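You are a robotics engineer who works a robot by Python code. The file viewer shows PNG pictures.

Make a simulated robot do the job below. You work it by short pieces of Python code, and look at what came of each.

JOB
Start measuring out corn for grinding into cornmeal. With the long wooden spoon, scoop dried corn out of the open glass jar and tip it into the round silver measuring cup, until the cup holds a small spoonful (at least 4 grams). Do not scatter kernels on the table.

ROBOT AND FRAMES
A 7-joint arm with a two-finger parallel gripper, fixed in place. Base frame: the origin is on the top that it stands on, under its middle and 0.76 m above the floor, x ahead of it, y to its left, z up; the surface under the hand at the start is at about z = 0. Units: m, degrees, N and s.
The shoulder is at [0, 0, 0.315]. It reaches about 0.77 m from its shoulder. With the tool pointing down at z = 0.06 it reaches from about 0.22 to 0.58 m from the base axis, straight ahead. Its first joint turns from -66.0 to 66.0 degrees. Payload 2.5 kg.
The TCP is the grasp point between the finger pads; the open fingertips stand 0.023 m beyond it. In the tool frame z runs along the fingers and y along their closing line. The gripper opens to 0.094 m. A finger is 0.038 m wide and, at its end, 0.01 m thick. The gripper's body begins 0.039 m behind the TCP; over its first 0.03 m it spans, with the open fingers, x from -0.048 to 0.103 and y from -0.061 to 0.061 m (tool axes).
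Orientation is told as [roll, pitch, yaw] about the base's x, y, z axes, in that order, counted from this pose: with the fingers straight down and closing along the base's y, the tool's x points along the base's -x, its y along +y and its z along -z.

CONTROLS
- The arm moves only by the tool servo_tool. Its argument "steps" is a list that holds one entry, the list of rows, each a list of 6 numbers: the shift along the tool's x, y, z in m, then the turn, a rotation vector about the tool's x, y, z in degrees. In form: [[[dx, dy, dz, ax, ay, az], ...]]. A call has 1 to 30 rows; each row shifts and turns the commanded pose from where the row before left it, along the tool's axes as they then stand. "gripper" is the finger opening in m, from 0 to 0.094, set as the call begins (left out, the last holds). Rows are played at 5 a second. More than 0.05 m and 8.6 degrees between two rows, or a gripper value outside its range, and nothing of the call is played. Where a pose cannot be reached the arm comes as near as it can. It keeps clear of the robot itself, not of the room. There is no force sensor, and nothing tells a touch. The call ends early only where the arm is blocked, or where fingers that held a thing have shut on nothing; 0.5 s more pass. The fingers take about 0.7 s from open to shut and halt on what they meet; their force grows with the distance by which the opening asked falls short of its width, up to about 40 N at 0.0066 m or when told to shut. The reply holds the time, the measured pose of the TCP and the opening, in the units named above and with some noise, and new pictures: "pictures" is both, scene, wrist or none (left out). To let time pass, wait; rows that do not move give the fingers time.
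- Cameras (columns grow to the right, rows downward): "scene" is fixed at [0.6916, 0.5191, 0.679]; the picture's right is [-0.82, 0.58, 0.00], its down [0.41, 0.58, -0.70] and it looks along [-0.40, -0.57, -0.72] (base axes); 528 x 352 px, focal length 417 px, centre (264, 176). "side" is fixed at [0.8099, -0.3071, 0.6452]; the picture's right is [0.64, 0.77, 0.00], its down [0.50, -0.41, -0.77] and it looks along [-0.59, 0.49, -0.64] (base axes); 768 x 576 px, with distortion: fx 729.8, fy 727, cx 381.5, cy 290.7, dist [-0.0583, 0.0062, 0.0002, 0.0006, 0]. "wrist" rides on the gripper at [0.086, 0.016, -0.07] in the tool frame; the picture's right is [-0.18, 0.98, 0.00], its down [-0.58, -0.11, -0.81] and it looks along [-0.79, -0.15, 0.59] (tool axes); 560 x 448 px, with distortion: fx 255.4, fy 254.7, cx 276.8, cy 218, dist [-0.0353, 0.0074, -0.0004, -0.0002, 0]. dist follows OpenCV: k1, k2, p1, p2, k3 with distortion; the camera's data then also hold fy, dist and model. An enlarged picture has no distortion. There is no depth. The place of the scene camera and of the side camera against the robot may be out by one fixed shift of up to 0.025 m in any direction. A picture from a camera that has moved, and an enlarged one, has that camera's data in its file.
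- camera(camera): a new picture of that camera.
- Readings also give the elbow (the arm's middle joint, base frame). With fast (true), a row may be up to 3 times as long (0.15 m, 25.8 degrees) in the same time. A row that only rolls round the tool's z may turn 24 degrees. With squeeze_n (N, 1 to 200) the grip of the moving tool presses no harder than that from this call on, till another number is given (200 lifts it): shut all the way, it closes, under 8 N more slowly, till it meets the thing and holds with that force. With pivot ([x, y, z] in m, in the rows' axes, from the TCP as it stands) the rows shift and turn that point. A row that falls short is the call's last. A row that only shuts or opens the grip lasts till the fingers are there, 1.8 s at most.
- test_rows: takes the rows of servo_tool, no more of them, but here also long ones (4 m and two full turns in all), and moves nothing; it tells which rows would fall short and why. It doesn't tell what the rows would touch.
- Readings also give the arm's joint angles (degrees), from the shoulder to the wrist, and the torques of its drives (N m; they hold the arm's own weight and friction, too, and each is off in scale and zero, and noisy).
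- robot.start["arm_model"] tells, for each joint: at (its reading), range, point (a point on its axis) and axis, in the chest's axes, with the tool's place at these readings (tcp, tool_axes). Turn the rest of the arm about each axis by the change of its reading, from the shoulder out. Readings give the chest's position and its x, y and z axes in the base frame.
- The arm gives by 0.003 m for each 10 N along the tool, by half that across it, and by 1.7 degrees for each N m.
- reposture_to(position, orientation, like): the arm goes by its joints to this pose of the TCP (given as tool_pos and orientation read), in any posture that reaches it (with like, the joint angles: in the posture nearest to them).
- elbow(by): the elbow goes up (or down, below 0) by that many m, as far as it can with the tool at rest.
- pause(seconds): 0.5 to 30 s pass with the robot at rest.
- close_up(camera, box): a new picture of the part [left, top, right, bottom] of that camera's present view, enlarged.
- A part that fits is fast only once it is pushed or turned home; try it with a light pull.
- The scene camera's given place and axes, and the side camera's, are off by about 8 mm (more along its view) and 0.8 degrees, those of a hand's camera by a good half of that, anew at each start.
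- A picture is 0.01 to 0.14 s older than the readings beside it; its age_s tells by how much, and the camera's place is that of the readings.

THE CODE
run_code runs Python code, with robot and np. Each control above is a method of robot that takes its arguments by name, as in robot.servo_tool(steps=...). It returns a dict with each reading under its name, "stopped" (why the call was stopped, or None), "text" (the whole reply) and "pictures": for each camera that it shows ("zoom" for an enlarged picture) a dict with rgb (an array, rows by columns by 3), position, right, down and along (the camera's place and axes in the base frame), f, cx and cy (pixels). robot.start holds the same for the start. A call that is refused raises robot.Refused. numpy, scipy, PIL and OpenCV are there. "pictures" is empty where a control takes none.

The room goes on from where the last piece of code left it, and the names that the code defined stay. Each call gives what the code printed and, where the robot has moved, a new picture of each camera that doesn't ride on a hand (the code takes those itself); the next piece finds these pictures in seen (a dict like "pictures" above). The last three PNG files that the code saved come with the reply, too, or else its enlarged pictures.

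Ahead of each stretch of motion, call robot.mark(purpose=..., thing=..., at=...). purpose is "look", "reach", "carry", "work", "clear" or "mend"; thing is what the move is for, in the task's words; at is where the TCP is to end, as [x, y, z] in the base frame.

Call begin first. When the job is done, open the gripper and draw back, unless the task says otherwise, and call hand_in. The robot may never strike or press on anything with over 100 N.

Request:
begin()

```text
The code runs in /workdir/runs/start0.
time: 0.0
tool_pos: [0.3474, 0.0913, 0.2776]
orientation: [0.0, 0.0, 0.0]
opening: 0.094
joint angles: [-13.5, 13.8, 1.1, 111.5, -0.3, 54.7, 14.8]
joint torques: [0.18, -5.19, 0.36, -4.75, 0.07, 0.07, -0.05]
elbow: [0.0967, 0.0237, 0.6023]
chest position: [0.0003, -0.0001, 0.3147]
chest axes: [[1.0, 0.0002, 0.0], [-0.0002, 1.0, 0.0], [0.0, 0.0, 1.0]]
at 0 s; pictures: scene, side
```

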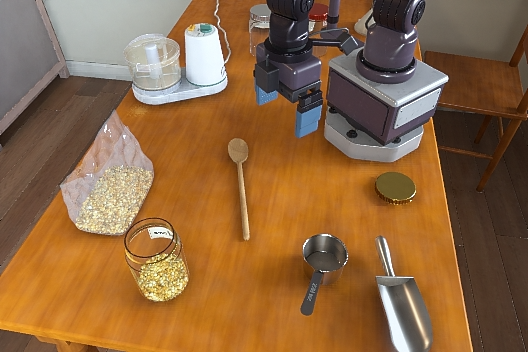

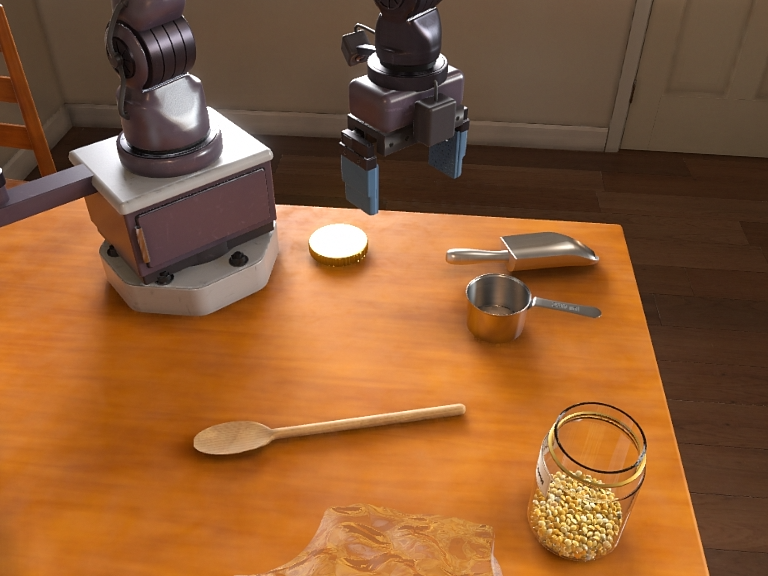

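```python
import json
print({k:v for k,v in robot.start.items() if k not in ('pictures','text')})
for k,p in robot.start['pictures'].items():
    print(k,{a:b for a,b in p.items() if a!='rgb'})
from PIL import Image
r=robot.camera(camera='wrist'); p=r['pictures']['wrist']; print({a:b for a,b in p.items() if a!='rgb'}); W0=p
Image.fromarray(p['rgb']).resize((1120,896),Image.LANCZOS).save('w.png')
r=robot.close_up(camera='side',box=[490,380,690,576]); Z1=r['pictures']['zoom']; print({a:b for a,b in Z1.items() if a!='rgb'},Z1['rgb'].shape); Image.fromarray(Z1['rgb']).save('z1.png')
r=robot.close_up(camera='scene',box=[100,200,220,310]); Z2=r['pictures']['zoom']; print({a:b for a,b in Z2.items() if a!='rgb'},Z2['rgb'].shape); Image.fromarray(Z2['rgb']).save('z2.png')
```

```text
{'stopped': None, 'time': 0.0, 'tool_pos': [0.3474, 0.0913, 0.2776], 'orientation': [0.0, 0.0, 0.0], 'opening': 0.094, 'joint angles': [-13.5, 13.8, 1.1, 111.5, -0.3, 54.7, 14.8], 'joint torques': [0.18, -5.19, 0.36, -4.75, 0.07, 0.07, -0.05], 'elbow': [0.0967, 0.0237, 0.6023], 'chest position': [0.0003, -0.0001, 0.3147], 'chest axes': [[1.0, 0.0002, 0.0], [-0.0002, 1.0, 0.0], [0.0, 0.0, 1.0]], 'arm_model': {'at': [-13.49, 13.78, 1.14, 111.48, -0.33, 54.75, 14.78], 'range': [[-64.0, 64.0], [-84.0, 118.0], [-147.0, 147.0], [2.0, 147.0], [-164.0, 164.0], [-115.0, 115.0], [-172.0, 172.0]], 'point': [[0.0, 0.0, -0.115], [0.0, 0.0, 0.0], [0.0208, 0.005, 0.0874], [0.0952, 0.0234, 0.2849], [0.1863, 0.0473, 0.2518], [0.3474, 0.0898, 0.134], [0.3473, 0.0898, 0.07]], 'axis': [[0.0, 0.0, -1.0], [-0.2333, 0.9724, 0.0], [0.2316, 0.0556, 0.9712], [-0.2521, 0.9677, 0.0047], [0.7895, 0.2085, -0.5772], [-0.2553, 0.9669, 0.0], [0.0, 0.0, -1.0]], 'slides': [False, False, False, False, False, False, False], 'tcp': [0.3473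, 0.0898, -0.037], 'tool_axes': [[-1.0, -0.0002, 0.0], [-0.0002, 1.0, 0.0], [0.0, 0.0, -1.0]]}}
scene {'position': array([0.6916, 0.5191, 0.679 ]), 'right': array([-0.8155,  0.5788,  0.    ]), 'down': array([ 0.4149,  0.5846, -0.6973]), 'along': array([-0.4035, -0.5686, -0.7168]), 'f': 416.9, 'cx': 264.0, 'cy': 176.0, 'age_s': 0.05}
wrist {'position': array([0.2609, 0.1061, 0.3483]), 'right': array([1.842e-01, 9.829e-01, 5.000e-04]), 'down': array([ 0.5814, -0.1094,  0.8063]), 'along': array([ 0.7925, -0.1483, -0.5916]), 'f': 255.4, 'cx': 276.8, 'cy': 218.0, 'fy': 254.7, 'dist': array([-0.0353,  0.0074, -0.0004, -0.0002,  0.    ]), 'model': 'radial', 'age_s': 0.017}
side {'position': array([ 0.8099, -0.3071,  0.6452]), 'right': array([0.6359, 0.7718, 0.    ]), 'down': array([ 0.4957, -0.4084, -0.7664]), 'along': array([-0.5915,  0.4874, -0.6423]), 'f': 729.8, 'cx': 381.5, 'cy': 290.7, 'fy': 727.0, 'dist': array([-0.0583,  0.0062,  0.0002,  0.0006,  0.    ]), 'model': 'radial', 'age_s': 0.02}
{'position': array([0.2609, 0.1061, 0.3483]), 'right': array([1.842e-01, 9.829e-01, 5.000e-04]), 'down': array([ 0.5814, -0.1094,  0.8063]), 'along': array([ 0.7925, -0.1483, -0.5916]), 'f': 255.4, 'cx': 276.8, 'cy': 218.0, 'fy': 254.7, 'dist': array([-0.0353,  0.0074, -0.0004, -0.0002,  0.    ]), 'model': 'radial', 'age_s': 0.017}
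{'position': array([ 0.8099, -0.3071,  0.6452]), 'right': array([0.6359, 0.7718, 0.    ]), 'down': array([ 0.4957, -0.4084, -0.7664]), 'along': array([-0.5915,  0.4874, -0.6423]), 'f': 2080.8, 'cx': -219.1, 'cy': -256.1, 'age_s': 0.02} (576, 768, 3)
{'position': array([0.6916, 0.5191, 0.679 ]), 'right': array([-0.8155,  0.5788,  0.    ]), 'down': array([ 0.4149,  0.5846, -0.6973]), 'along': array([-0.4035, -0.5686, -0.7168]), 'f': 1333.9, 'cx': 596.8, 'cy': -76.8, 'age_s': 0.05} (352, 528, 3)
at 0 s; pictures: w.png, z1.png, z2.png
```

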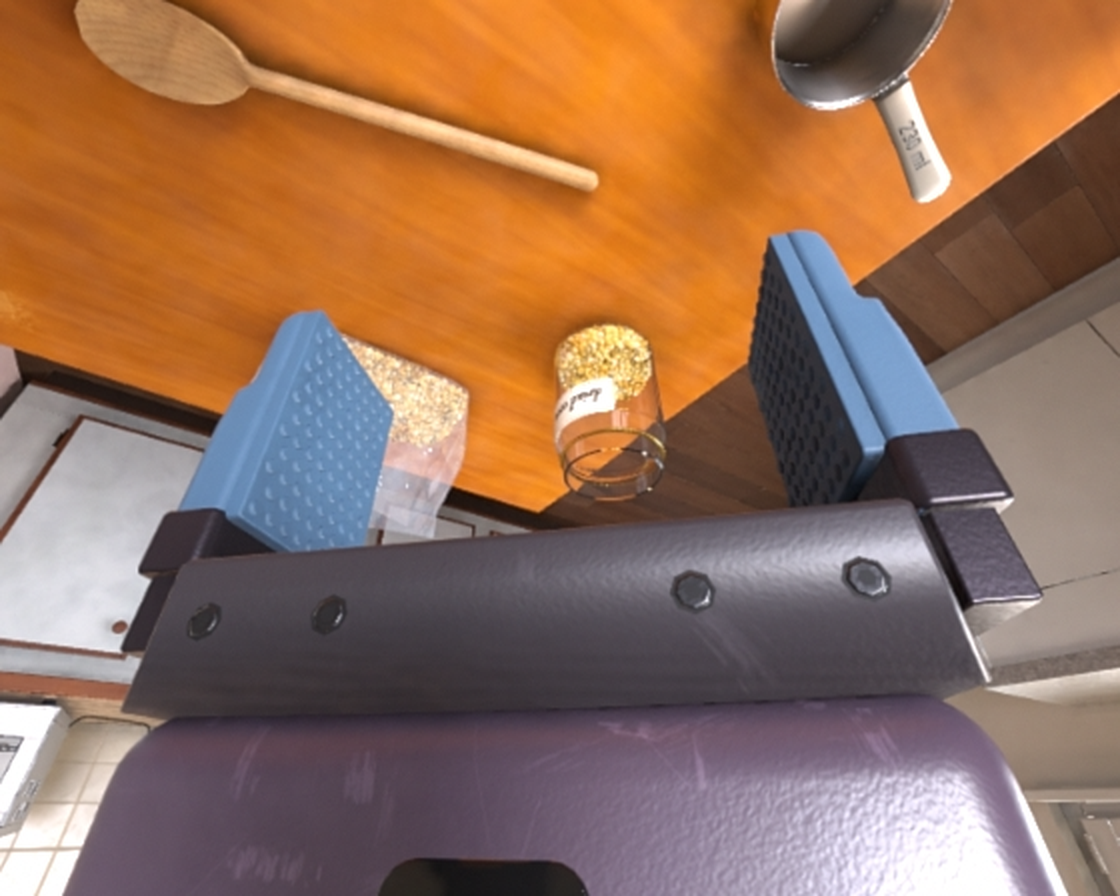

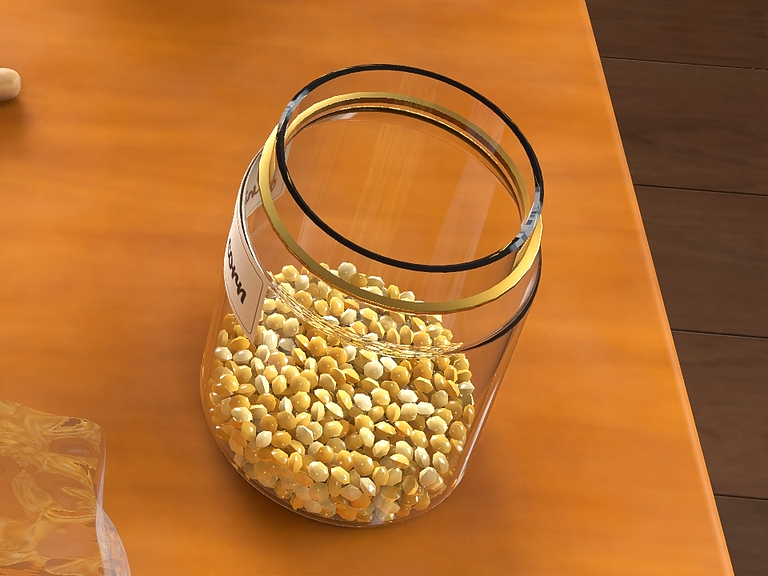

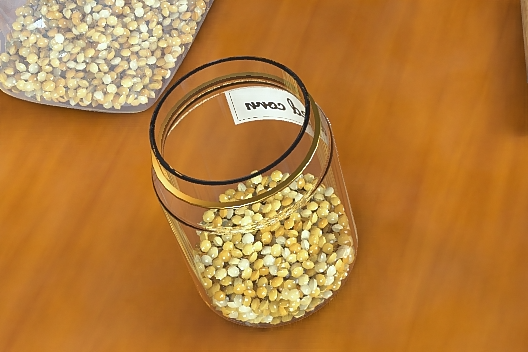

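```python
def zoom(cam,box,name=None):
    r=robot.close_up(camera=cam,box=box); z=r['pictures']['zoom']
    if name: 
        im=Image.fromarray(z['rgb'])
        im.save(name)
    print(name,z['f'],z['cx'],z['cy'],z['rgb'].shape)
    return z
Z3=zoom('side',[180,370,480,480],'z3.png')
Z4=zoom('side',[180,395,308,491],'z4.png')
Z5=zoom('scene',[160,130,325,250],'z5.png')
```

```text
z3.png 1853.9 516.5 -56.8 (576, 768, 3)
z4.png 4290.9 1198.4 -616.8 (576, 768, 3)
z5.png 1222.8 327.1 134.9 (352, 528, 3)
at 0 s; pictures: z3.png, z4.png, z5.png
```

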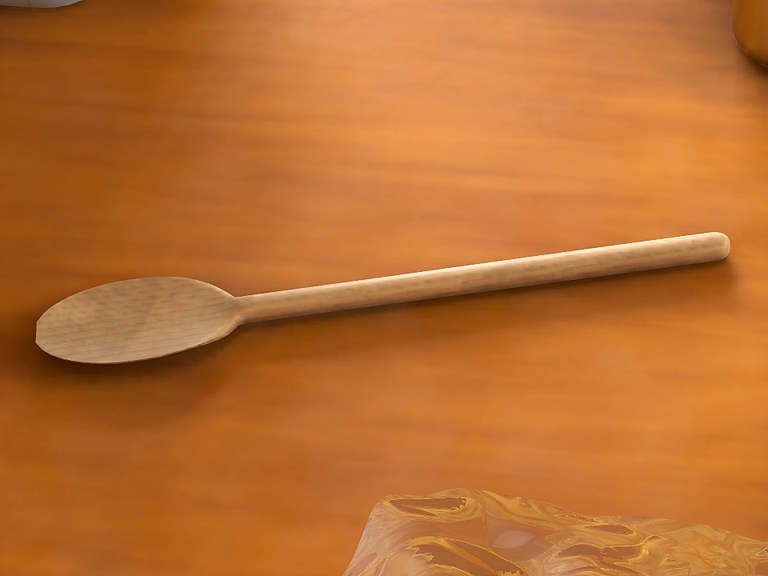

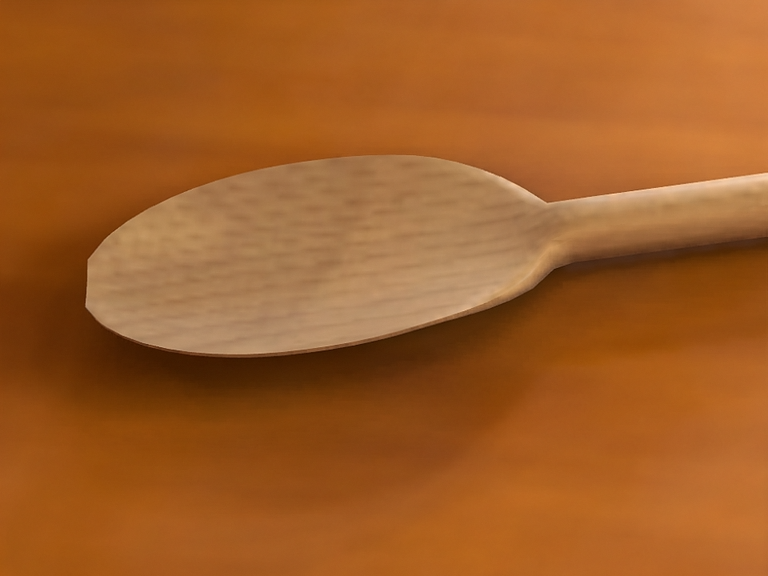

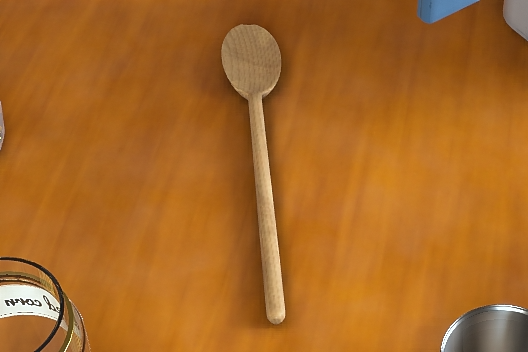

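```python
Z6=zoom('side',[450,250,610,370],'z6.png')
Z7=zoom('scene',[260,220,410,320],'z7.png')
Z8=zoom('scene',[194,125,282,184],'z8.png')
```

```text
z6.png 3469.9 -325.3 195.3 (576, 768, 3)
z7.png 1467.3 14.1 -154.9 (352, 528, 3)
z8.png 2487.0 419.1 304.3 (352, 528, 3)
at 0 s; pictures: z6.png, z7.png, z8.png
```

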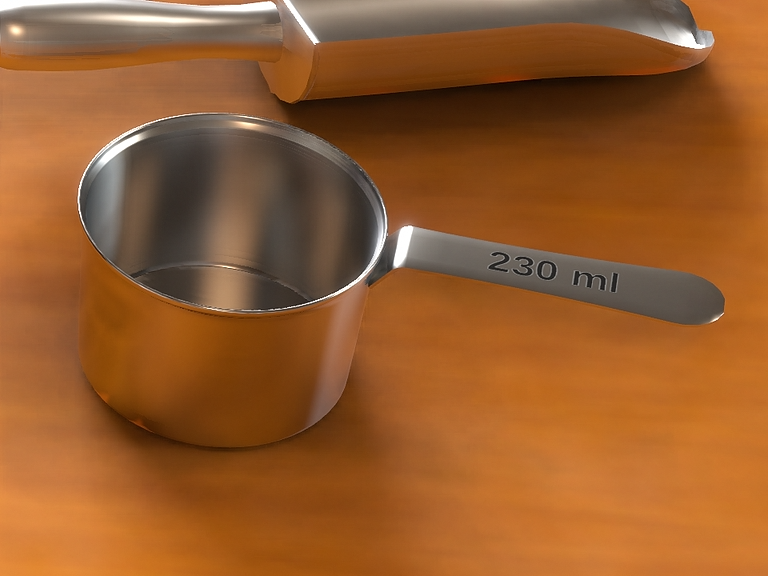

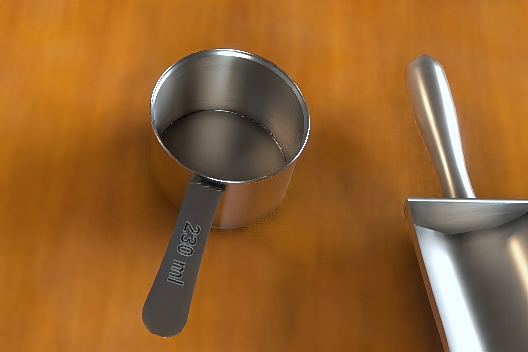

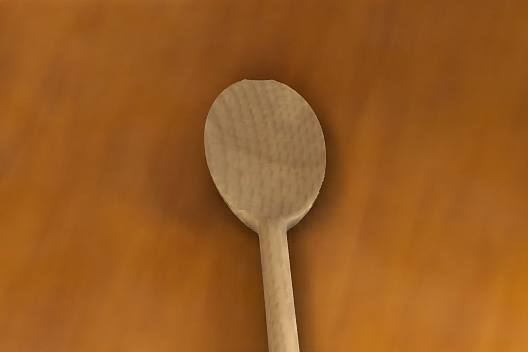

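```python
Z9=zoom('wrist',[20,0,320,140],'z9.png')
Z10=zoom('wrist',[250,150,360,260],'z10.png')
Z11=zoom('wrist',[20,0,140,80],'z11.png')
```

```text
z9.png 459.3 480.3 438.6 (445, 560, 3)
z10.png 1025.7 165.7 275.3 (445, 560, 3)
z11.png 1118.2 1169.5 1028.5 (445, 560, 3)
at 0 s; pictures: z9.png, z10.png, z11.png
```

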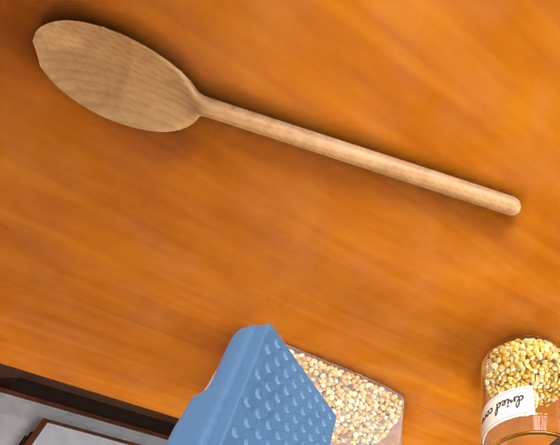

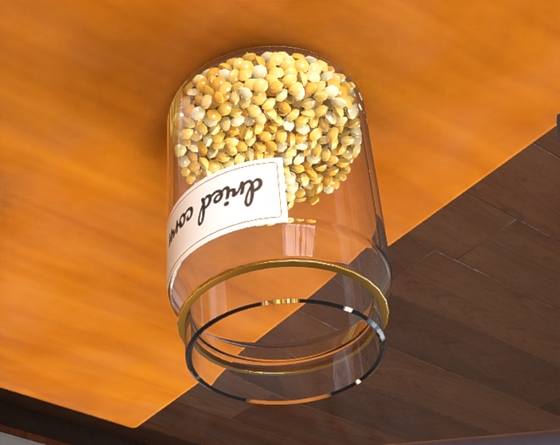

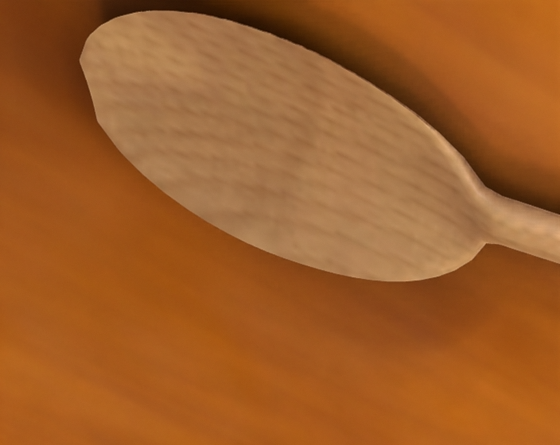

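```python
import cv2
from scipy.spatial.transform import Rotation as Rot
from scipy.optimize import least_squares
np.set_printoptions(precision=4,suppress=True,linewidth=150)
def Rc(p): return np.array([p['right'],p['down'],p['along']]).T
def ray(p,uv):
    u,v=uv
    if 'dist' in p:
        K=np.array([[p['f'],0,p['cx']],[0,p.get('fy',p['f']),p['cy']],[0,0,1]])
        x,y=cv2.undistortPoints(np.array([[[u,v]]],float),K,np.array(p['dist']))[0,0]
    else: x=(u-p['cx'])/p['f']; y=(v-p['cy'])/p['f']
    d=Rc(p)@np.array([x,y,1]); return np.array(p['position']),d/np.linalg.norm(d)
def proj(p,X):
    X=np.atleast_2d(X); c=(X-p['position'])@Rc(p)
    x=c[:,0]/c[:,2]; y=c[:,1]/c[:,2]
    if 'dist' in p:
        k1,k2,p1,p2,k3=p['dist']; r2=x*x+y*y; s=1+k1*r2+k2*r2**2
        x,y=x*s+2*p1*x*y+p2*(r2+2*x*x), y*s+p1*(r2+2*y*y)+2*p2*x*y
    return np.c_[x*p['f']+p['cx'],y*p.get('fy',p['f'])+p['cy']]
def onz(p,uv,z):
    o,d=ray(p,uv); return o+d*(z-o[2])/d[2]
def tri(*obs):
    A=np.zeros((3,3));b=np.zeros(3);rs=[]
    for p,uv in obs:
        o,d=ray(p,uv);M=np.eye(3)-np.outer(d,d);A+=M;b+=M@o;rs.append((M,o))
    X=np.linalg.solve(A,b); return X,np.array([np.linalg.norm(M@(X-o)) for M,o in rs])
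print('tip',tri((Z4,(87,283)),(Z8,(259,79)),(Z11,(89,91))))
print('tipA',tri((Z4,(88,260)),(Z8,(274,80)),(Z11,(80,60))))
print('tipB',tri((Z4,(86,306)),(Z8,(245,79)),(Z11,(98,121))))
print('neck',tri((Z4,(552,235)),(Z8,(273,230)),(Z11,(486,215))))
print('end',tri((Z3,(720,246)),(Z5,(276,315)),(Z9,(512,206))))
print('jar rim',tri((Z1,(409,168)),(Z2,(230,121)),(Z10,(285,351))))
print('cup rim',tri((Z6,(233,212)),(Z7,(230,116))))
print('cup handle',tri((Z6,(724,310)),(Z7,(162,336)),(W0,(934/2,199/2))))
```

```text
tip (array([ 0.2964, -0.1513,  0.0167]), array([0.0034, 0.0021, 0.0052]))
tipA (array([ 0.2913, -0.1483,  0.016 ]), array([0.0033, 0.0023, 0.0053]))
tipB (array([ 0.3014, -0.154 ,  0.0173]), array([0.0034, 0.0021, 0.0052]))
neck (array([ 0.337 , -0.079 ,  0.0112]), array([0.0044, 0.0024, 0.0064]))
end (array([0.44  , 0.1044, 0.008 ]), array([0.0087, 0.0008, 0.0084]))
jar rim (array([0.6153, 0.0937, 0.1333]), array([0.0075, 0.0021, 0.0065]))
cup rim (array([0.367 , 0.2452, 0.0607]), array([0.002, 0.002]))
cup handle (array([0.466 , 0.3129, 0.0514]), array([0.0084, 0.0035, 0.0069]))
at 0 s; pictures: none, as the robot has not moved
```

```python
F1=zoom('side',[325,105,485,225],'f1.png')
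F2=zoom('scene',[235,70,340,140],'f2.png')
Image.fromarray(F2['rgb']).resize((1056,704),Image.LANCZOS).save('f2.png')
F3=zoom('wrist',[60,90,520,330],'f3.png')
Image.fromarray(F3['rgb']).resize((1120,890),Image.LANCZOS).save('f3.png')
```

```text
f1.png 3462.7 272.0 888.9 (576, 768, 3)
f2.png 2096.2 145.8 533.0 (352, 528, 3)
f3.png 301.6 263.1 232.3 (445, 560, 3)
at 0 s; pictures: f1.png, f2.png, f3.png
```

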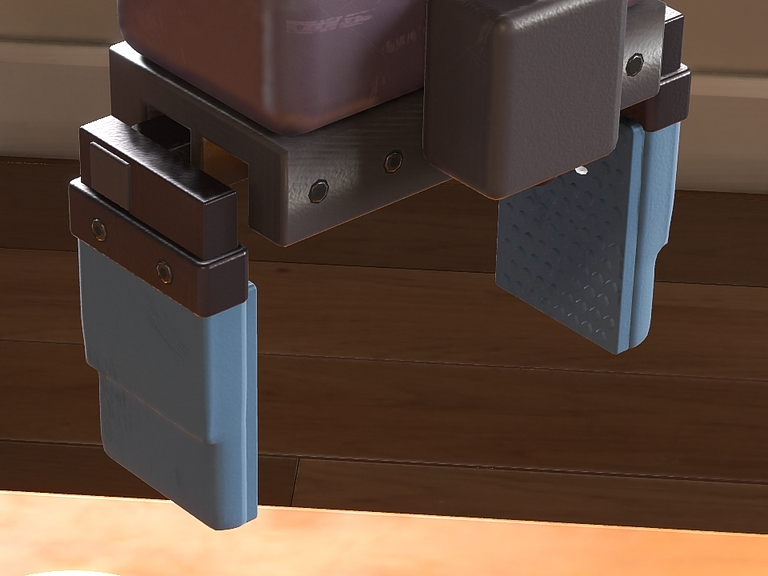

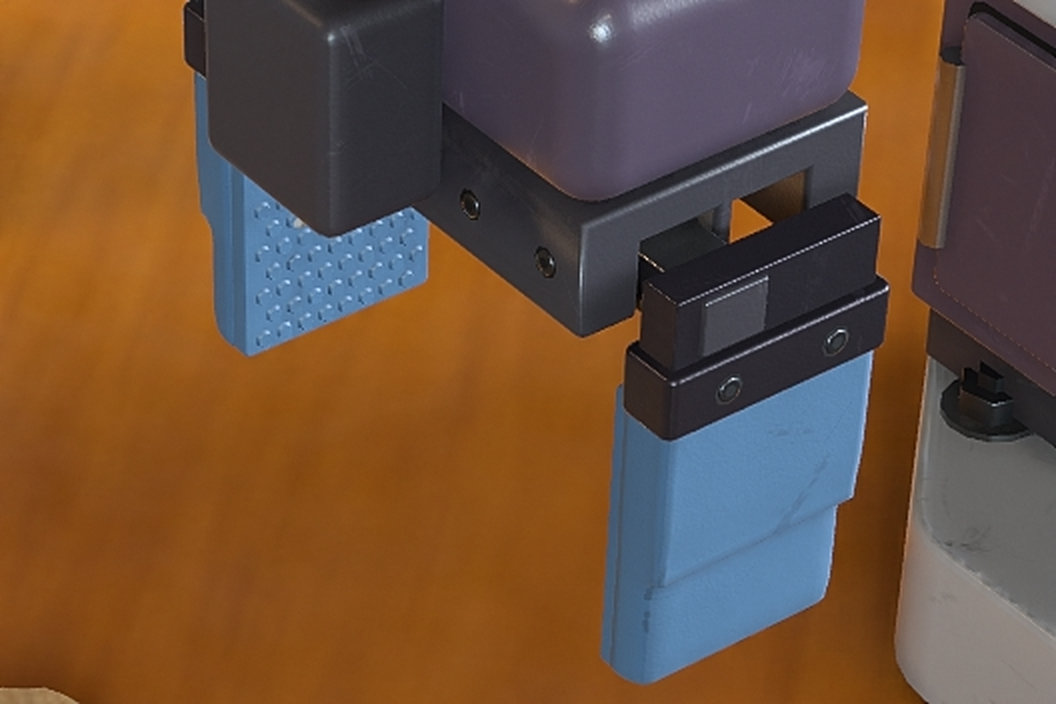

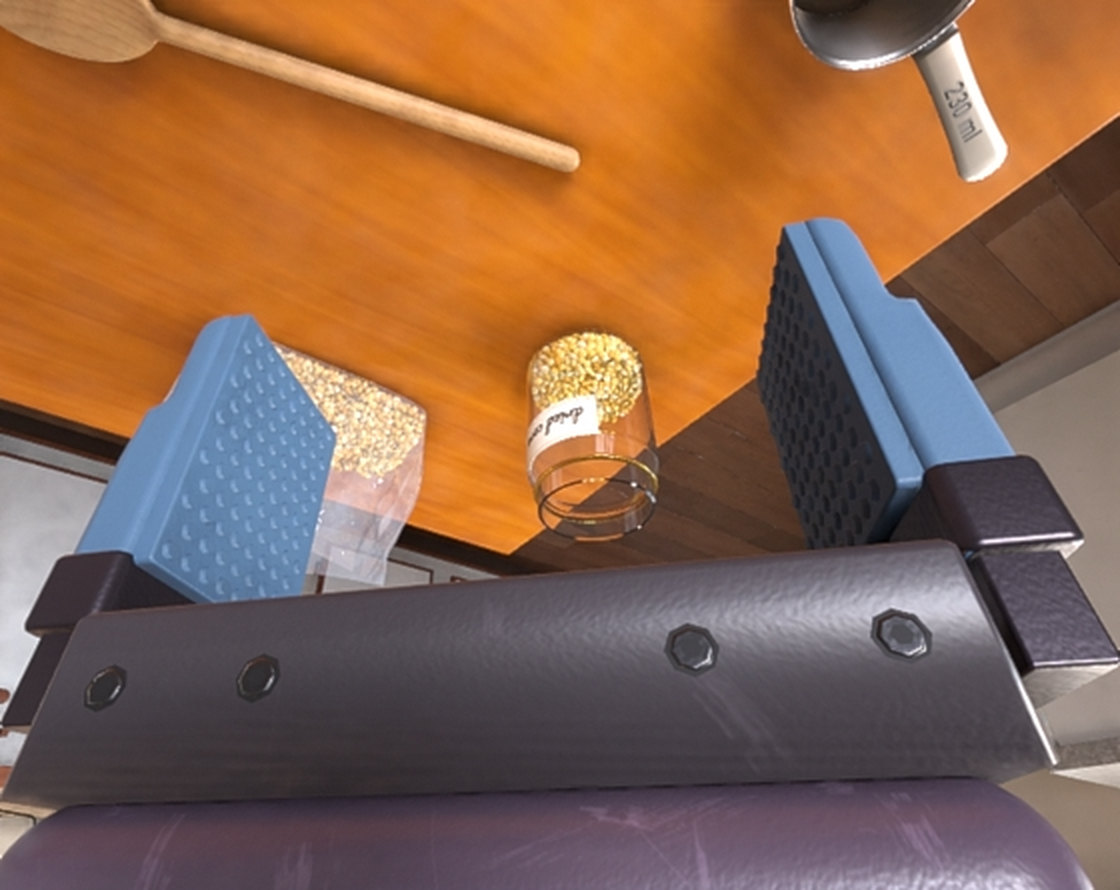

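```python
B1=zoom('side',[50,90,380,330],'b1.png')
B2=zoom('scene',[270,40,495,210],'b2.png')
Image.fromarray(B2['rgb']).resize((1056,704),Image.LANCZOS).save('b2.png')
Image.fromarray(robot.start['pictures']['scene']['rgb']).resize((1056,704),Image.LANCZOS).save('b3.png')
```

```text
b1.png 1668.5 771.3 476.6 (576, 768, 3)
b2.png 863.1 18.6 281.6 (352, 528, 3)
at 0 s; pictures: b1.png, b2.png, b3.png
```

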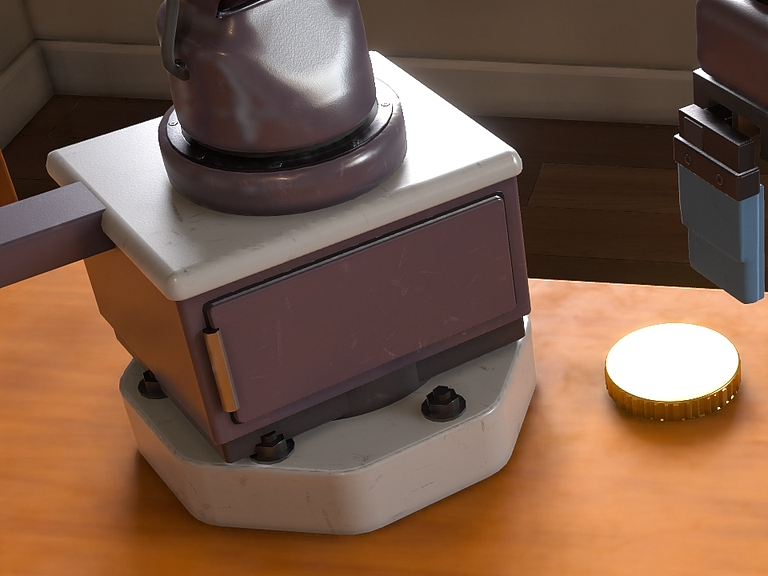

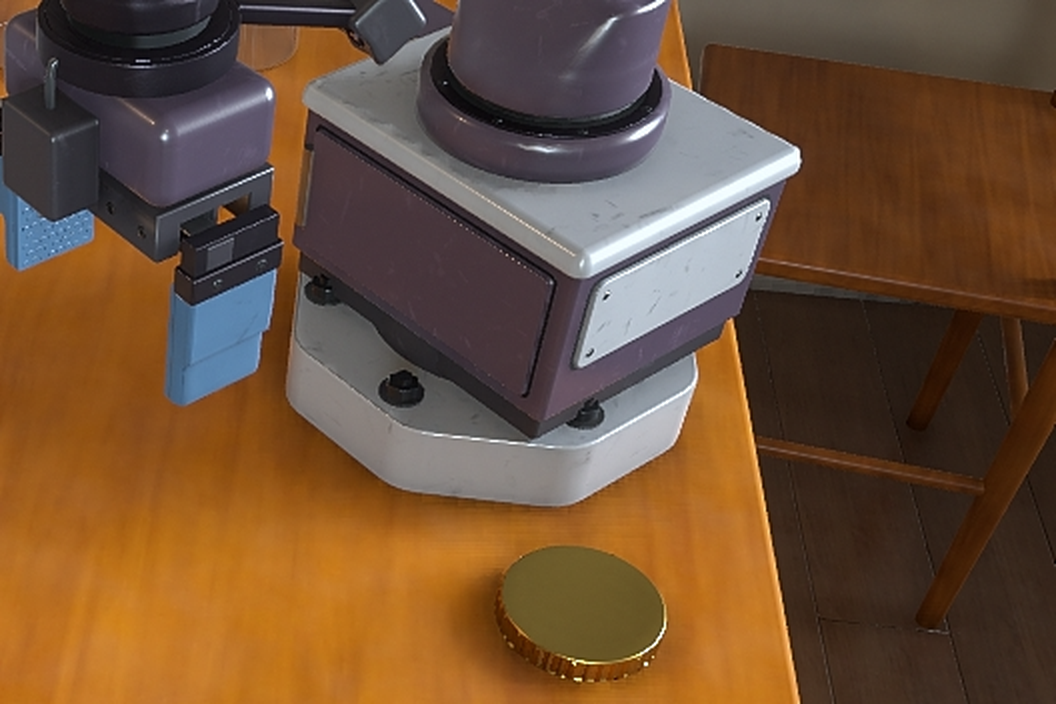

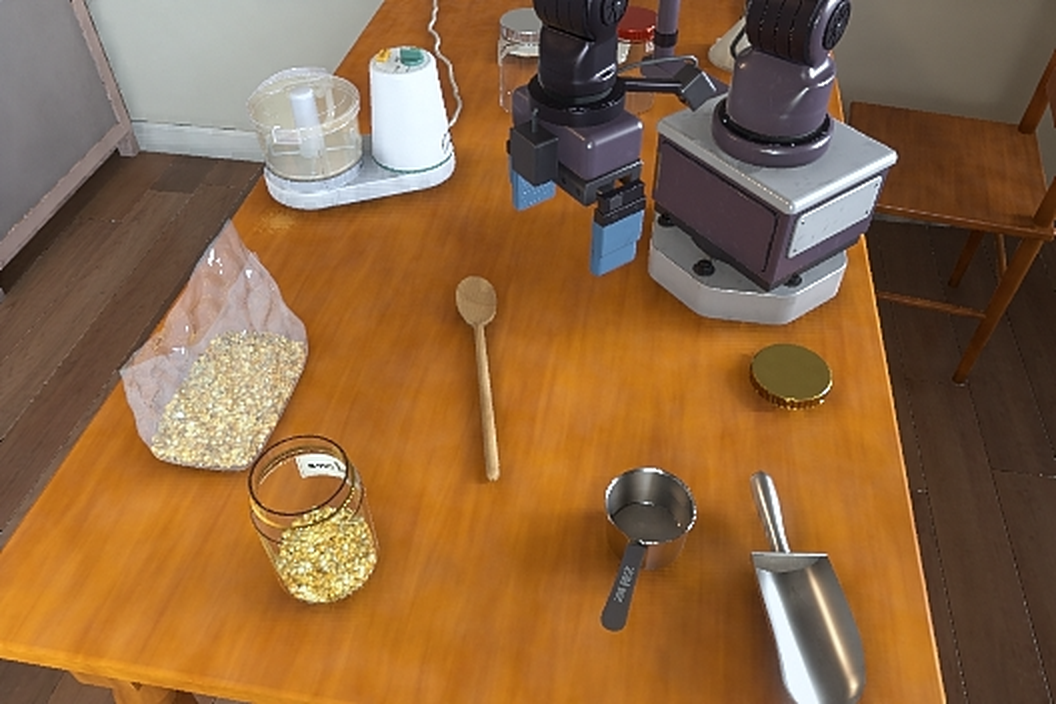

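```python
R0=np.diag([-1.,1,-1])
def Rof(ori): return Rot.from_euler('xyz',ori,degrees=True).as_matrix()@R0
P0=np.array(robot.start['tool_pos'])
def camname(p):
    if np.allclose(p['position'],[0.8099,-0.3071,0.6452],atol=1e-3): return 'side'
    if np.allclose(p['position'],[0.6916,0.5191,0.679],atol=1e-3): return 'scene'
    return 'wrist'
CAL={'side':np.zeros(6),'scene':np.zeros(6),'wrist':np.zeros(6)}
def fix(p,cal=None):
    if p.get('fixed'): return p
    c=(cal or CAL)[camname(p)]
    R=Rc(p); q={k:v for k,v in p.items()}
    q['position']=np.array(p['position'])+R@c[:3]
    R2=R@Rot.from_rotvec(c[3:]).as_matrix()
    q['right'],q['down'],q['along']=R2.T; q['fixed']=True
    return q
h=lambda u,v:((u+.5)/2-.5,(v+.5)/2-.5)
T=lambda x,y,z:P0+R0@np.array([x,y,z])
fw=0.0185
known=[(F1,(617,354),T(-fw,.047,.023)),(F1,(497,285),T(fw,.047,.023)),(F1,(257,517),T(-fw,-.047,.023)),
(F2,h(248,356),T(-fw,-.047,.023)),(F2,h(428,281),T(fw,-.047,.023)),(F2,h(601,657),T(-fw,.047,.023)),
(F3,h(248,314),T(fw,-.047,.023)),(F3,h(336,430),T(-fw,-.047,.023)),(F3,h(784,226),T(fw,.047,.023)),(F3,h(757,380),T(-fw,.047,.023))]
S0=robot.start['pictures']['side']; C0=robot.start['pictures']['scene']
free={'tipA':[(Z4,(88,260)),(Z8,(274,80)),(Z11,(80,60))],'tipB':[(Z4,(86,306)),(Z8,(245,79)),(Z11,(98,121))],
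'neck':[(Z4,(552,235)),(Z8,(273,230)),(Z11,(486,215))],'end':[(Z3,(716,247)),(Z5,(276,314)),(Z9,(511,206))],
'jar':[(Z1,(409,168)),(Z2,(230,121)),(Z10,(285,351))],'cup':[(Z6,(233,212)),(Z7,(230,116))],
'cuph':[(Z6,(724,306)),(Z7,(162,336)),(F3,h(987,177))],
'corner':[(S0,(621,224))],}
del free['corner']
names=list(free)
def model_pts(m):
    a,b,c,d,r,ang,zb,px,py,pz,pcx=m
    an=np.radians(ang)
    return [(F1,(318,190),T(-c,-a,d)),(F1,(393,161),T(-c,-b,d)),(F1,(635,64),T(-c,a,d)),(F2,h(470,204),T(-c,b,d)),(F2,h(545,262),T(-c,a,d)),
    (F3,h(104,687),T(c,-a,d)),(F3,h(257,678),T(c,-b,d)),(F3,h(692,648),T(c,b,d)),(F3,h(901,634),T(c,a,d)),
    (B1,(271,437),np.array([r*np.cos(an),-r*np.sin(an),zb])),(B1,(442,391),np.array([r*np.cos(an),r*np.sin(an),zb])),
    (B2,h(321,277),np.array([r*np.cos(an),-r*np.sin(an),zb])),(B2,h(402,375),np.array([r*np.cos(an),r*np.sin(an),zb])),
    (B1,(175,284),np.array([pcx+px,-py,pz])),(B1,(514,160),np.array([pcx+px,py,pz])),(B1,(54,160),np.array([pcx-px,-py,pz])),
    (B2,h(310,93),np.array([pcx+px,-py,pz])),(B2,h(582,261),np.array([pcx+px,py,pz])),(B2,h(795,156),np.array([pcx-px,py,pz]))]
def perr(p,uv,X,cal,s):
    o,d=ray(fix(p,cal),uv); e=(X-o)-d*((X-o)@d); return e/s
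def res(x):
    cal={'side':x[:6],'scene':x[6:12],'wrist':x[12:18]}; m=x[18:29]; Xs=x[29:].reshape(-1,3); out=[]
    for p,uv,X in known: out+=list(perr(p,uv,X,cal,0.0007))
    for p,uv,X in model_pts(m): out+=list(perr(p,uv,X,cal,0.0015 if (p is B1 or p is B2) else 0.0004))
    for n,X in zip(names,Xs):
        for p,uv in free[n]: out+=list(perr(p,uv,X,cal,0.0008))
    for k in ('side','scene'): out+=list(cal[k][:3]/0.014)+list(cal[k][3:]/np.radians(0.7))
    out+=list(cal['wrist'][:3]/0.004)+list(cal['wrist'][3:]/np.radians(0.4))
    out.append((Xs[names.index('end')][2]-0.007)/0.002)
    return np.array(out)
x0=np.r_[np.zeros(18),[.04,.025,.026,-.047,.1,30,.05,.08,.1,.18,0],np.concatenate([tri(*free[n])[0] for n in names])]
s=least_squares(res,x0,x_scale='jac'); x=s.x
print(s.cost,len(s.fun),np.abs(s.fun).max())
CAL={'side':x[:6],'scene':x[6:12],'wrist':x[12:18]}
for k in CAL: print(k,CAL[k][:3],np.degrees(CAL[k][3:]))
print(x[18:29])
cov=np.linalg.inv(s.jac.T@s.jac); sd=np.sqrt(np.diag(cov))
for n,X,e in zip(names,x[29:].reshape(-1,3),sd[29:].reshape(-1,3)): print(n,X,e)
PT=dict(zip(names,x[29:].reshape(-1,3)))
```

```text
301.97732100419273 166 12.205084603937747
side [-0.0086  0.0146  0.0392] [ 0.8876  0.2159 -0.6955]
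scene [ 0.0011 -0.0045  0.0285] [-0.2853 -0.1065 -0.4453]
wrist [ 0.0019 -0.0014  0.0081] [-0.0892  0.6427  0.6392]
[ 0.0382  0.021   0.0259 -0.0462  0.1108 23.6447  0.0726  0.0794  0.0948  0.1721  0.0029]
tipA [ 0.2962 -0.1394  0.0176] [0.0013 0.0012 0.0017]
tipB [ 0.306  -0.1448  0.0189] [0.0013 0.0012 0.0017]
neck [ 0.3397 -0.0723  0.0141] [0.0012 0.001  0.0016]
end [0.4365 0.1039 0.0134] [0.0012 0.0009 0.0013]
jar [0.6043 0.0936 0.1343] [0.0014 0.0009 0.0012]
cup [0.3617 0.2362 0.0607] [0.0012 0.0012 0.0015]
cuph [0.4598 0.3041 0.0599] [0.0013 0.0013 0.0014]
at 0 s; pictures: none, as the robot has not moved
```

```python
f=s.fun; i=0
for p,uv,X in known: print('known',camname(p),uv,f[i:i+3]); i+=3
for p,uv,X in model_pts(x[18:29]): print('model',camname(p),uv,f[i:i+3]); i+=3
for n in names:
    for p,uv in free[n]: print(n,camname(p),f[i:i+3]); i+=3
print(f[i:])
```

```text
known side (617, 354) [ 0.4471 -0.9909 -1.7696]
known side (497, 285) [-0.6809 -1.565  -1.0636]
known side (257, 517) [-0.8394 -1.7356 -0.6967]
known scene (123.75, 177.75) [ 0.7106 -1.4825  1.1121]
known scene (213.75, 140.25) [-0.3447 -1.0517  1.4685]
known scene (300.25, 328.25) [ 0.647   0.5099 -0.9517]
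known wrist (123.75, 156.75) [-0.506  -1.097   0.4118]
known wrist (167.75, 214.75) [ 1.2651 -1.5802  2.4729]
known wrist (391.75, 112.75) [-0.3833 -0.687  -0.5238]
known wrist (378.25, 189.75) [ 0.5168 -0.999   0.2151]
model side (318, 190) [-0.248   0.8814  1.4508]
model side (393, 161) [-0.2068  0.6936  1.201 ]
model side (635, 64) [ 0.7244  0.1161 -0.8818]
model scene (234.75, 101.75) [-0.3513  0.3674 -0.1068]
model scene (272.25, 130.75) [-0.1179  0.5625 -0.5129]
model wrist (51.75, 343.25) [0.3343 0.1031 0.6721]
model wrist (128.25, 338.75) [ 0.2505  0.3926 -0.0422]
model wrist (345.75, 323.75) [-0.3018  0.7188 -0.7015]
model wrist (450.25, 316.75) [-0.4825  0.3058 -1.0786]
model side (271, 437) [ 4.6945 12.2051 -0.664 ]
model side (442, 391) [-0.7451  7.3642  5.4564]
model scene (160.25, 138.25) [ 2.6103  2.6735 -5.1283]
model scene (200.75, 187.25) [-6.5597  7.5144  0.336 ]
model side (175, 284) [-1.1287 -4.1804 -0.2091]
model side (514, 160) [-1.4986 -5.1791 -2.3849]
model side (54, 160) [-1.5061 -4.8778  0.594 ]
model scene (154.75, 46.25) [ 0.3929 -2.151   2.1112]
model scene (290.75, 130.25) [ 2.2344 -3.1662 -0.1356]
model scene (397.25, 77.75) [ 1.5061 -2.864   0.0244]
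tipA side [-0.0554 -0.1161  0.0144]
tipA scene [-0.0213 -0.2322  0.2432]
tipA wrist [ 0.0767  0.3482 -0.2576]
tipB side [-0.1031 -0.1614  0.0416]
tipB scene [-0.0857 -0.0528  0.1025]
tipB wrist [ 0.1887  0.2142 -0.1441]
neck side [ 0.3847 -0.1505 -0.3484]
neck scene [-0.3988 -0.6576  0.7884]
neck wrist [ 0.0142  0.8081 -0.44  ]
end side [ 0.068  -1.283  -0.9152]
end scene [ 0.0301  0.492  -0.3128]
end wrist [-0.098   0.7911 -0.0592]
jar side [0.5784 0.7674 0.4112]
jar scene [-0.3212  0.1179 -0.0467]
jar wrist [-0.2572 -0.8853 -0.3644]
cup side [ 0.3167  0.0568 -0.1912]
cup scene [-0.3167 -0.0568  0.1912]
cuph side [-0.4913 -0.408  -0.1558]
cuph scene [ 0.738  -0.3014 -0.1691]
cuph wrist [-0.2467  0.7094  0.325 ]
[-0.6124  1.0434  2.7995  1.2681  0.3085 -0.9935  0.0782 -0.325   2.0337 -0.4076 -0.1522 -0.6362  0.4696 -0.3495  2.0325 -0.223   1.6066  1.5981
  3.2181]
at 0 s; pictures: none, as the robot has not moved
```

```python
free['bolt1']=[(B1,(271,437)),(B2,h(321,277))]; free['bolt2']=[(B1,(442,391)),(B2,h(402,375))]
names=list(free)
def model_pts(m):
    a,b,c,d,px,py,pz,pcx=m
    return [(F1,(318,190),T(-c,-a,d)),(F1,(393,161),T(-c,-b,d)),(F1,(635,64),T(-c,a,d)),(F2,h(470,204),T(-c,b,d)),(F2,h(545,262),T(-c,a,d)),
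    (F3,h(104,687),T(c,-a,d)),(F3,h(257,678),T(c,-b,d)),(F3,h(692,648),T(c,b,d)),(F3,h(901,634),T(c,a,d)),
    (B1,(175,284),np.array([pcx+px,-py,pz])),(B1,(514,160),np.array([pcx+px,py,pz])),(B1,(54,160),np.array([pcx-px,-py,pz])),
    (B2,h(310,93),np.array([pcx+px,-py,pz])),(B2,h(582,261),np.array([pcx+px,py,pz])),(B2,h(795,156),np.array([pcx-px,py,pz]))]
def res(x):
    cal={'side':x[:6],'scene':x[6:12],'wrist':x[12:18]}; m=x[18:26]; Xs=x[26:].reshape(-1,3); out=[]
    for p,uv,X in known: out+=list(perr(p,uv,X,cal,0.0007))
    for p,uv,X in model_pts(m): out+=list(perr(p,uv,X,cal,0.0015 if (p is B1 or p is B2) else 0.0004))
    for n,X in zip(names,Xs):
        for p,uv in free[n]: out+=list(perr(p,uv,X,cal,0.0008))
    for k in ('side','scene'): out+=list(cal[k][:3]/0.014)+list(cal[k][3:]/np.radians(0.7))
    out+=list(cal['wrist'][:3]/0.004)+list(cal['wrist'][3:]/np.radians(0.4))
    out.append((Xs[names.index('end')][2]-0.007)/0.002)
    return np.array(out)
x0=np.r_[np.zeros(18),[.04,.025,.026,-.047,.08,.1,.18,0],np.concatenate([tri(*free[n])[0] for n in names])]
s=least_squares(res,x0,x_scale='jac'); x=s.x
print(s.cost,len(s.fun),np.abs(s.fun).max())
CAL={'side':x[:6],'scene':x[6:12],'wrist':x[12:18]}
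for k in CAL: print(k,CAL[k][:3],np.degrees(CAL[k][3:]))
print(x[18:26])
cov=np.linalg.inv(s.jac.T@s.jac); sd=np.sqrt(np.diag(cov))
for n,X,e in zip(names,x[26:].reshape(-1,3),sd[26:].reshape(-1,3)): print(n,X,e)
PT=dict(zip(names,x[26:].reshape(-1,3)))
```

```text
11.778647280179056 166 1.6142082963276339
side [-0.0018  0.0055  0.0178] [-0.1686 -0.541  -0.4412]
scene [0.0062 0.0023 0.0133] [ 0.1624 -0.7058  0.0852]
wrist [ 0.0027 -0.0009  0.0065] [-0.1813  0.0731  0.072 ]
[ 0.039   0.0214  0.0258 -0.0475  0.0803  0.0985  0.1689 -0.0054]
tipA [ 0.2952 -0.1518  0.0118] [0.0013 0.0013 0.0018]
tipB [ 0.3054 -0.1573  0.0133] [0.0013 0.0014 0.0017]
neck [ 0.3402 -0.0824  0.0078] [0.0012 0.0011 0.0017]
end [0.4398 0.0992 0.007 ] [0.0012 0.0009 0.0013]
jar [0.6113 0.0909 0.1315] [0.0014 0.0009 0.0012]
cup [0.3619 0.2351 0.0513] [0.0012 0.0012 0.0016]
cuph [0.4632 0.305  0.0513] [0.0013 0.0013 0.0014]
bolt1 [ 0.0771 -0.0705  0.0602] [0.0021 0.001  0.0021]
bolt2 [0.1004 0.023  0.0604] [0.0019 0.0009 0.002 ]
at 0 s; pictures: none, as the robot has not moved
```

```python
from PIL import ImageDraw
def circ(c,r,z,n=90):
    t=np.linspace(0,2*np.pi,n); return np.c_[c[0]+r*np.cos(t),c[1]+r*np.sin(t),np.full(n,z)]
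def overlay(p,curves,name,scale=1,pts=()):
    q=fix(p); im=Image.fromarray(p['rgb']); 
    if scale!=1: im=im.resize((int(im.width*scale),int(im.height*scale)),Image.LANCZOS)
    d=ImageDraw.Draw(im); cols=['red','lime','cyan','magenta','blue','white','yellow']
    for i,cv in enumerate(curves):
        uv=(proj(q,cv)+.5)*scale-.5; d.line([tuple(a) for a in uv],fill=cols[i%7],width=1)
    for X in pts:
        u,v=((proj(q,X)+.5)*scale-.5)[0]; d.ellipse([u-2,v-2,u+2,v+2],outline='red')
    if name: im.save(name)
    return im
J=PT['jar']
for p,l in ((Z1,[(277,150),(543,192),(385,65),(440,272)]),(Z2,[(149,135),(311,108),(245,56),(210,186)]),(Z10,[(184,352),(386,343),(280,298),(275,405)])):
    print([round(np.linalg.norm(onz(fix(p),uv,J[2])[:2]-J[:2]),4) for uv in l])
for p,l in ((Z1,[(285,150),(535,192),(385,71),(440,264)]),):
    print('inner',[round(np.linalg.norm(onz(fix(p),uv,J[2])[:2]-J[:2]),4) for uv in l])
cs=[circ(J,.042,J[2]),circ(J,.047,0.005),circ(J,.047,0.105),circ(J,.044,0.04)]
overlay(Z1,cs,'a.png',1.5);overlay(Z2,cs,'b.png',2);overlay(Z10,cs,'c.png',2)
C=PT['cup']
print([round(np.linalg.norm(onz(fix(Z6),uv,C[2])[:2]-C[:2]),4) for uv in [(78,200),(388,225),(215,113),(250,313)]])
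```

```text
[np.float64(0.0386), np.float64(0.0388), np.float64(0.0404), np.float64(0.0371)]
[np.float64(0.0393), np.float64(0.0392), np.float64(0.0415), np.float64(0.037)]
[np.float64(0.0393), np.float64(0.0393), np.float64(0.0376), np.float64(0.0424)]
inner [np.float64(0.0362), np.float64(0.0365), np.float64(0.0379), np.float64(0.0344)]
[np.float64(0.0399), np.float64(0.0391), np.float64(0.041), np.float64(0.0383)]
at 0 s; pictures: a.png, b.png, c.png
```

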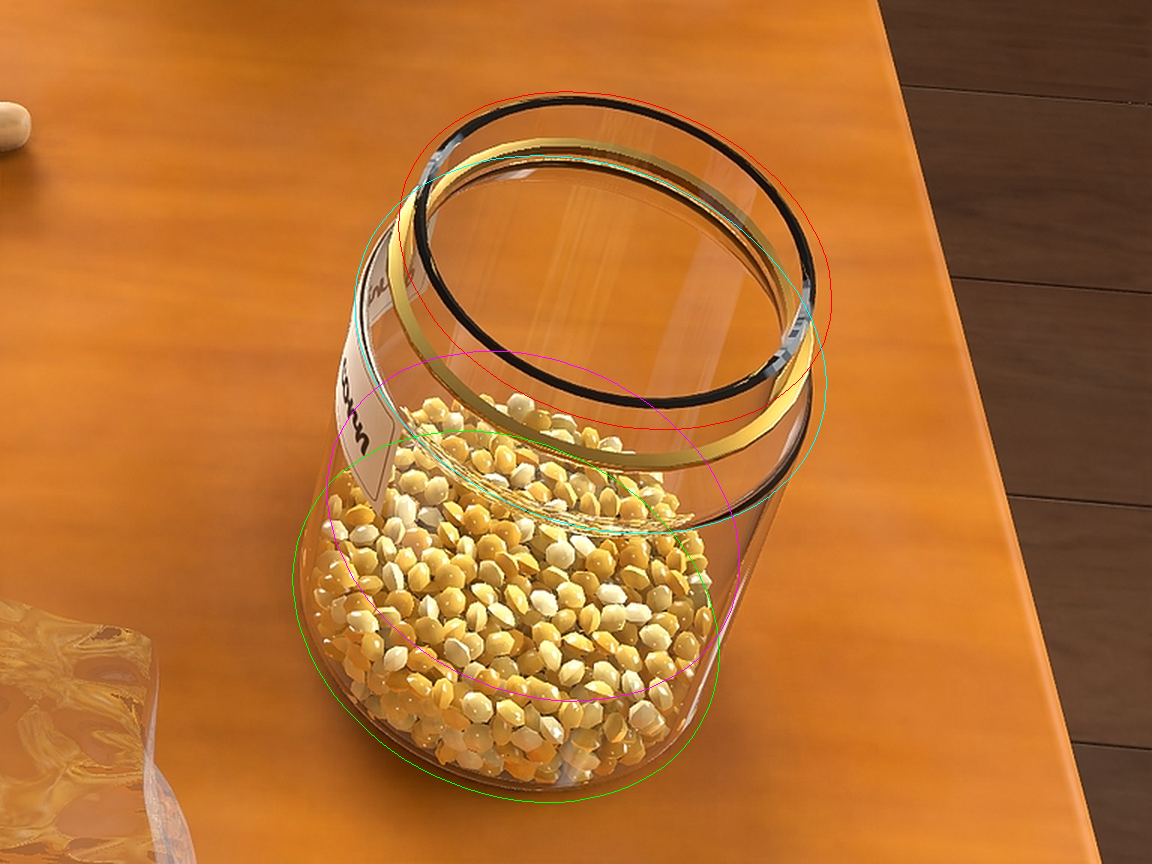

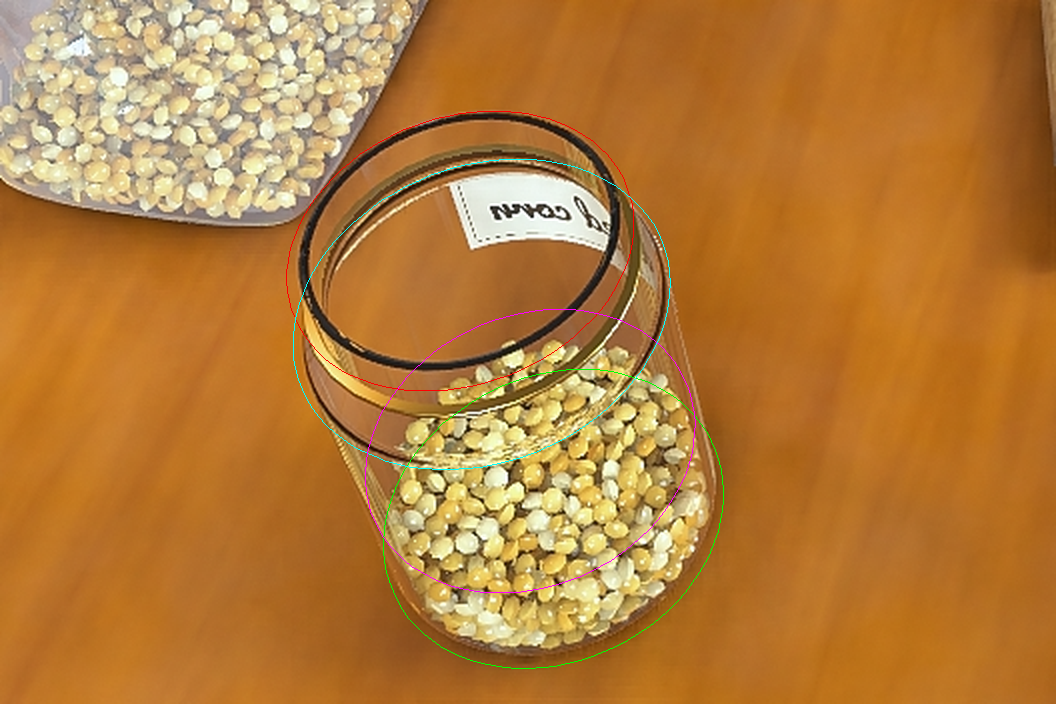

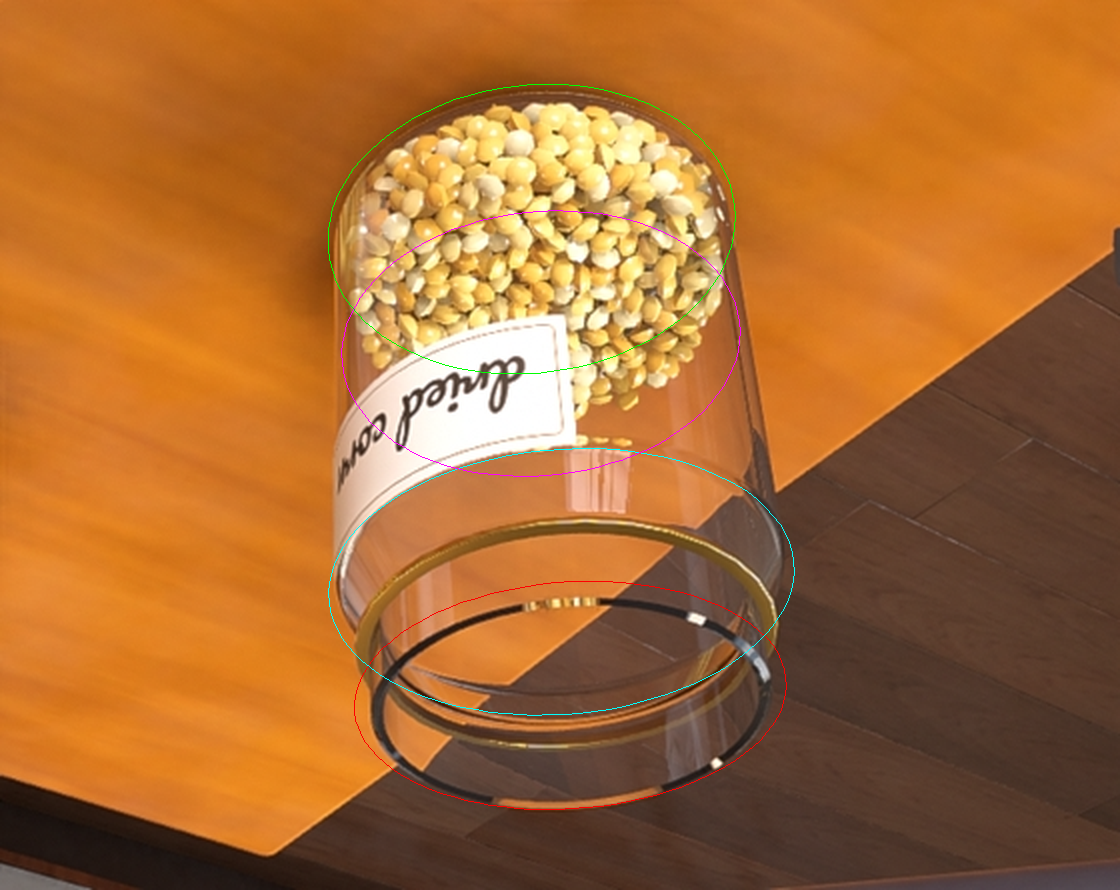

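```python
def avgzoom(cam,box,n=4):
    zs=[robot.close_up(camera=cam,box=box)['pictures']['zoom'] for _ in range(n)]
    z=dict(zs[0]); z['rgb']=np.mean([a['rgb'].astype(float) for a in zs],0).round().astype(np.uint8)
    for k in ('position','right','down','along'): z[k]=np.mean([a[k] for a in zs],0)
    return z
H1=avgzoom('side',[350,370,478,466]); Image.fromarray(H1['rgb']).save('a.png')
H2=avgzoom('scene',[198,188,286,247]); Image.fromarray(H2['rgb']).resize((1056,704),Image.LANCZOS).save('b.png')
G1=avgzoom('scene',[10,100,220,240],2); G2=avgzoom('wrist',[150,160,280,275],2); G3=avgzoom('side',[220,400,520,576],2)
im=Image.new('RGB',(1330,930)); im.paste(Image.fromarray(G1['rgb']),(0,0)); im.paste(Image.fromarray(G2['rgb']),(770,0)); im.paste(Image.fromarray(G3['rgb']),(0,354)); im.save('c.png')
```

```text
at 0 s; pictures: a.png, b.png, c.png
```

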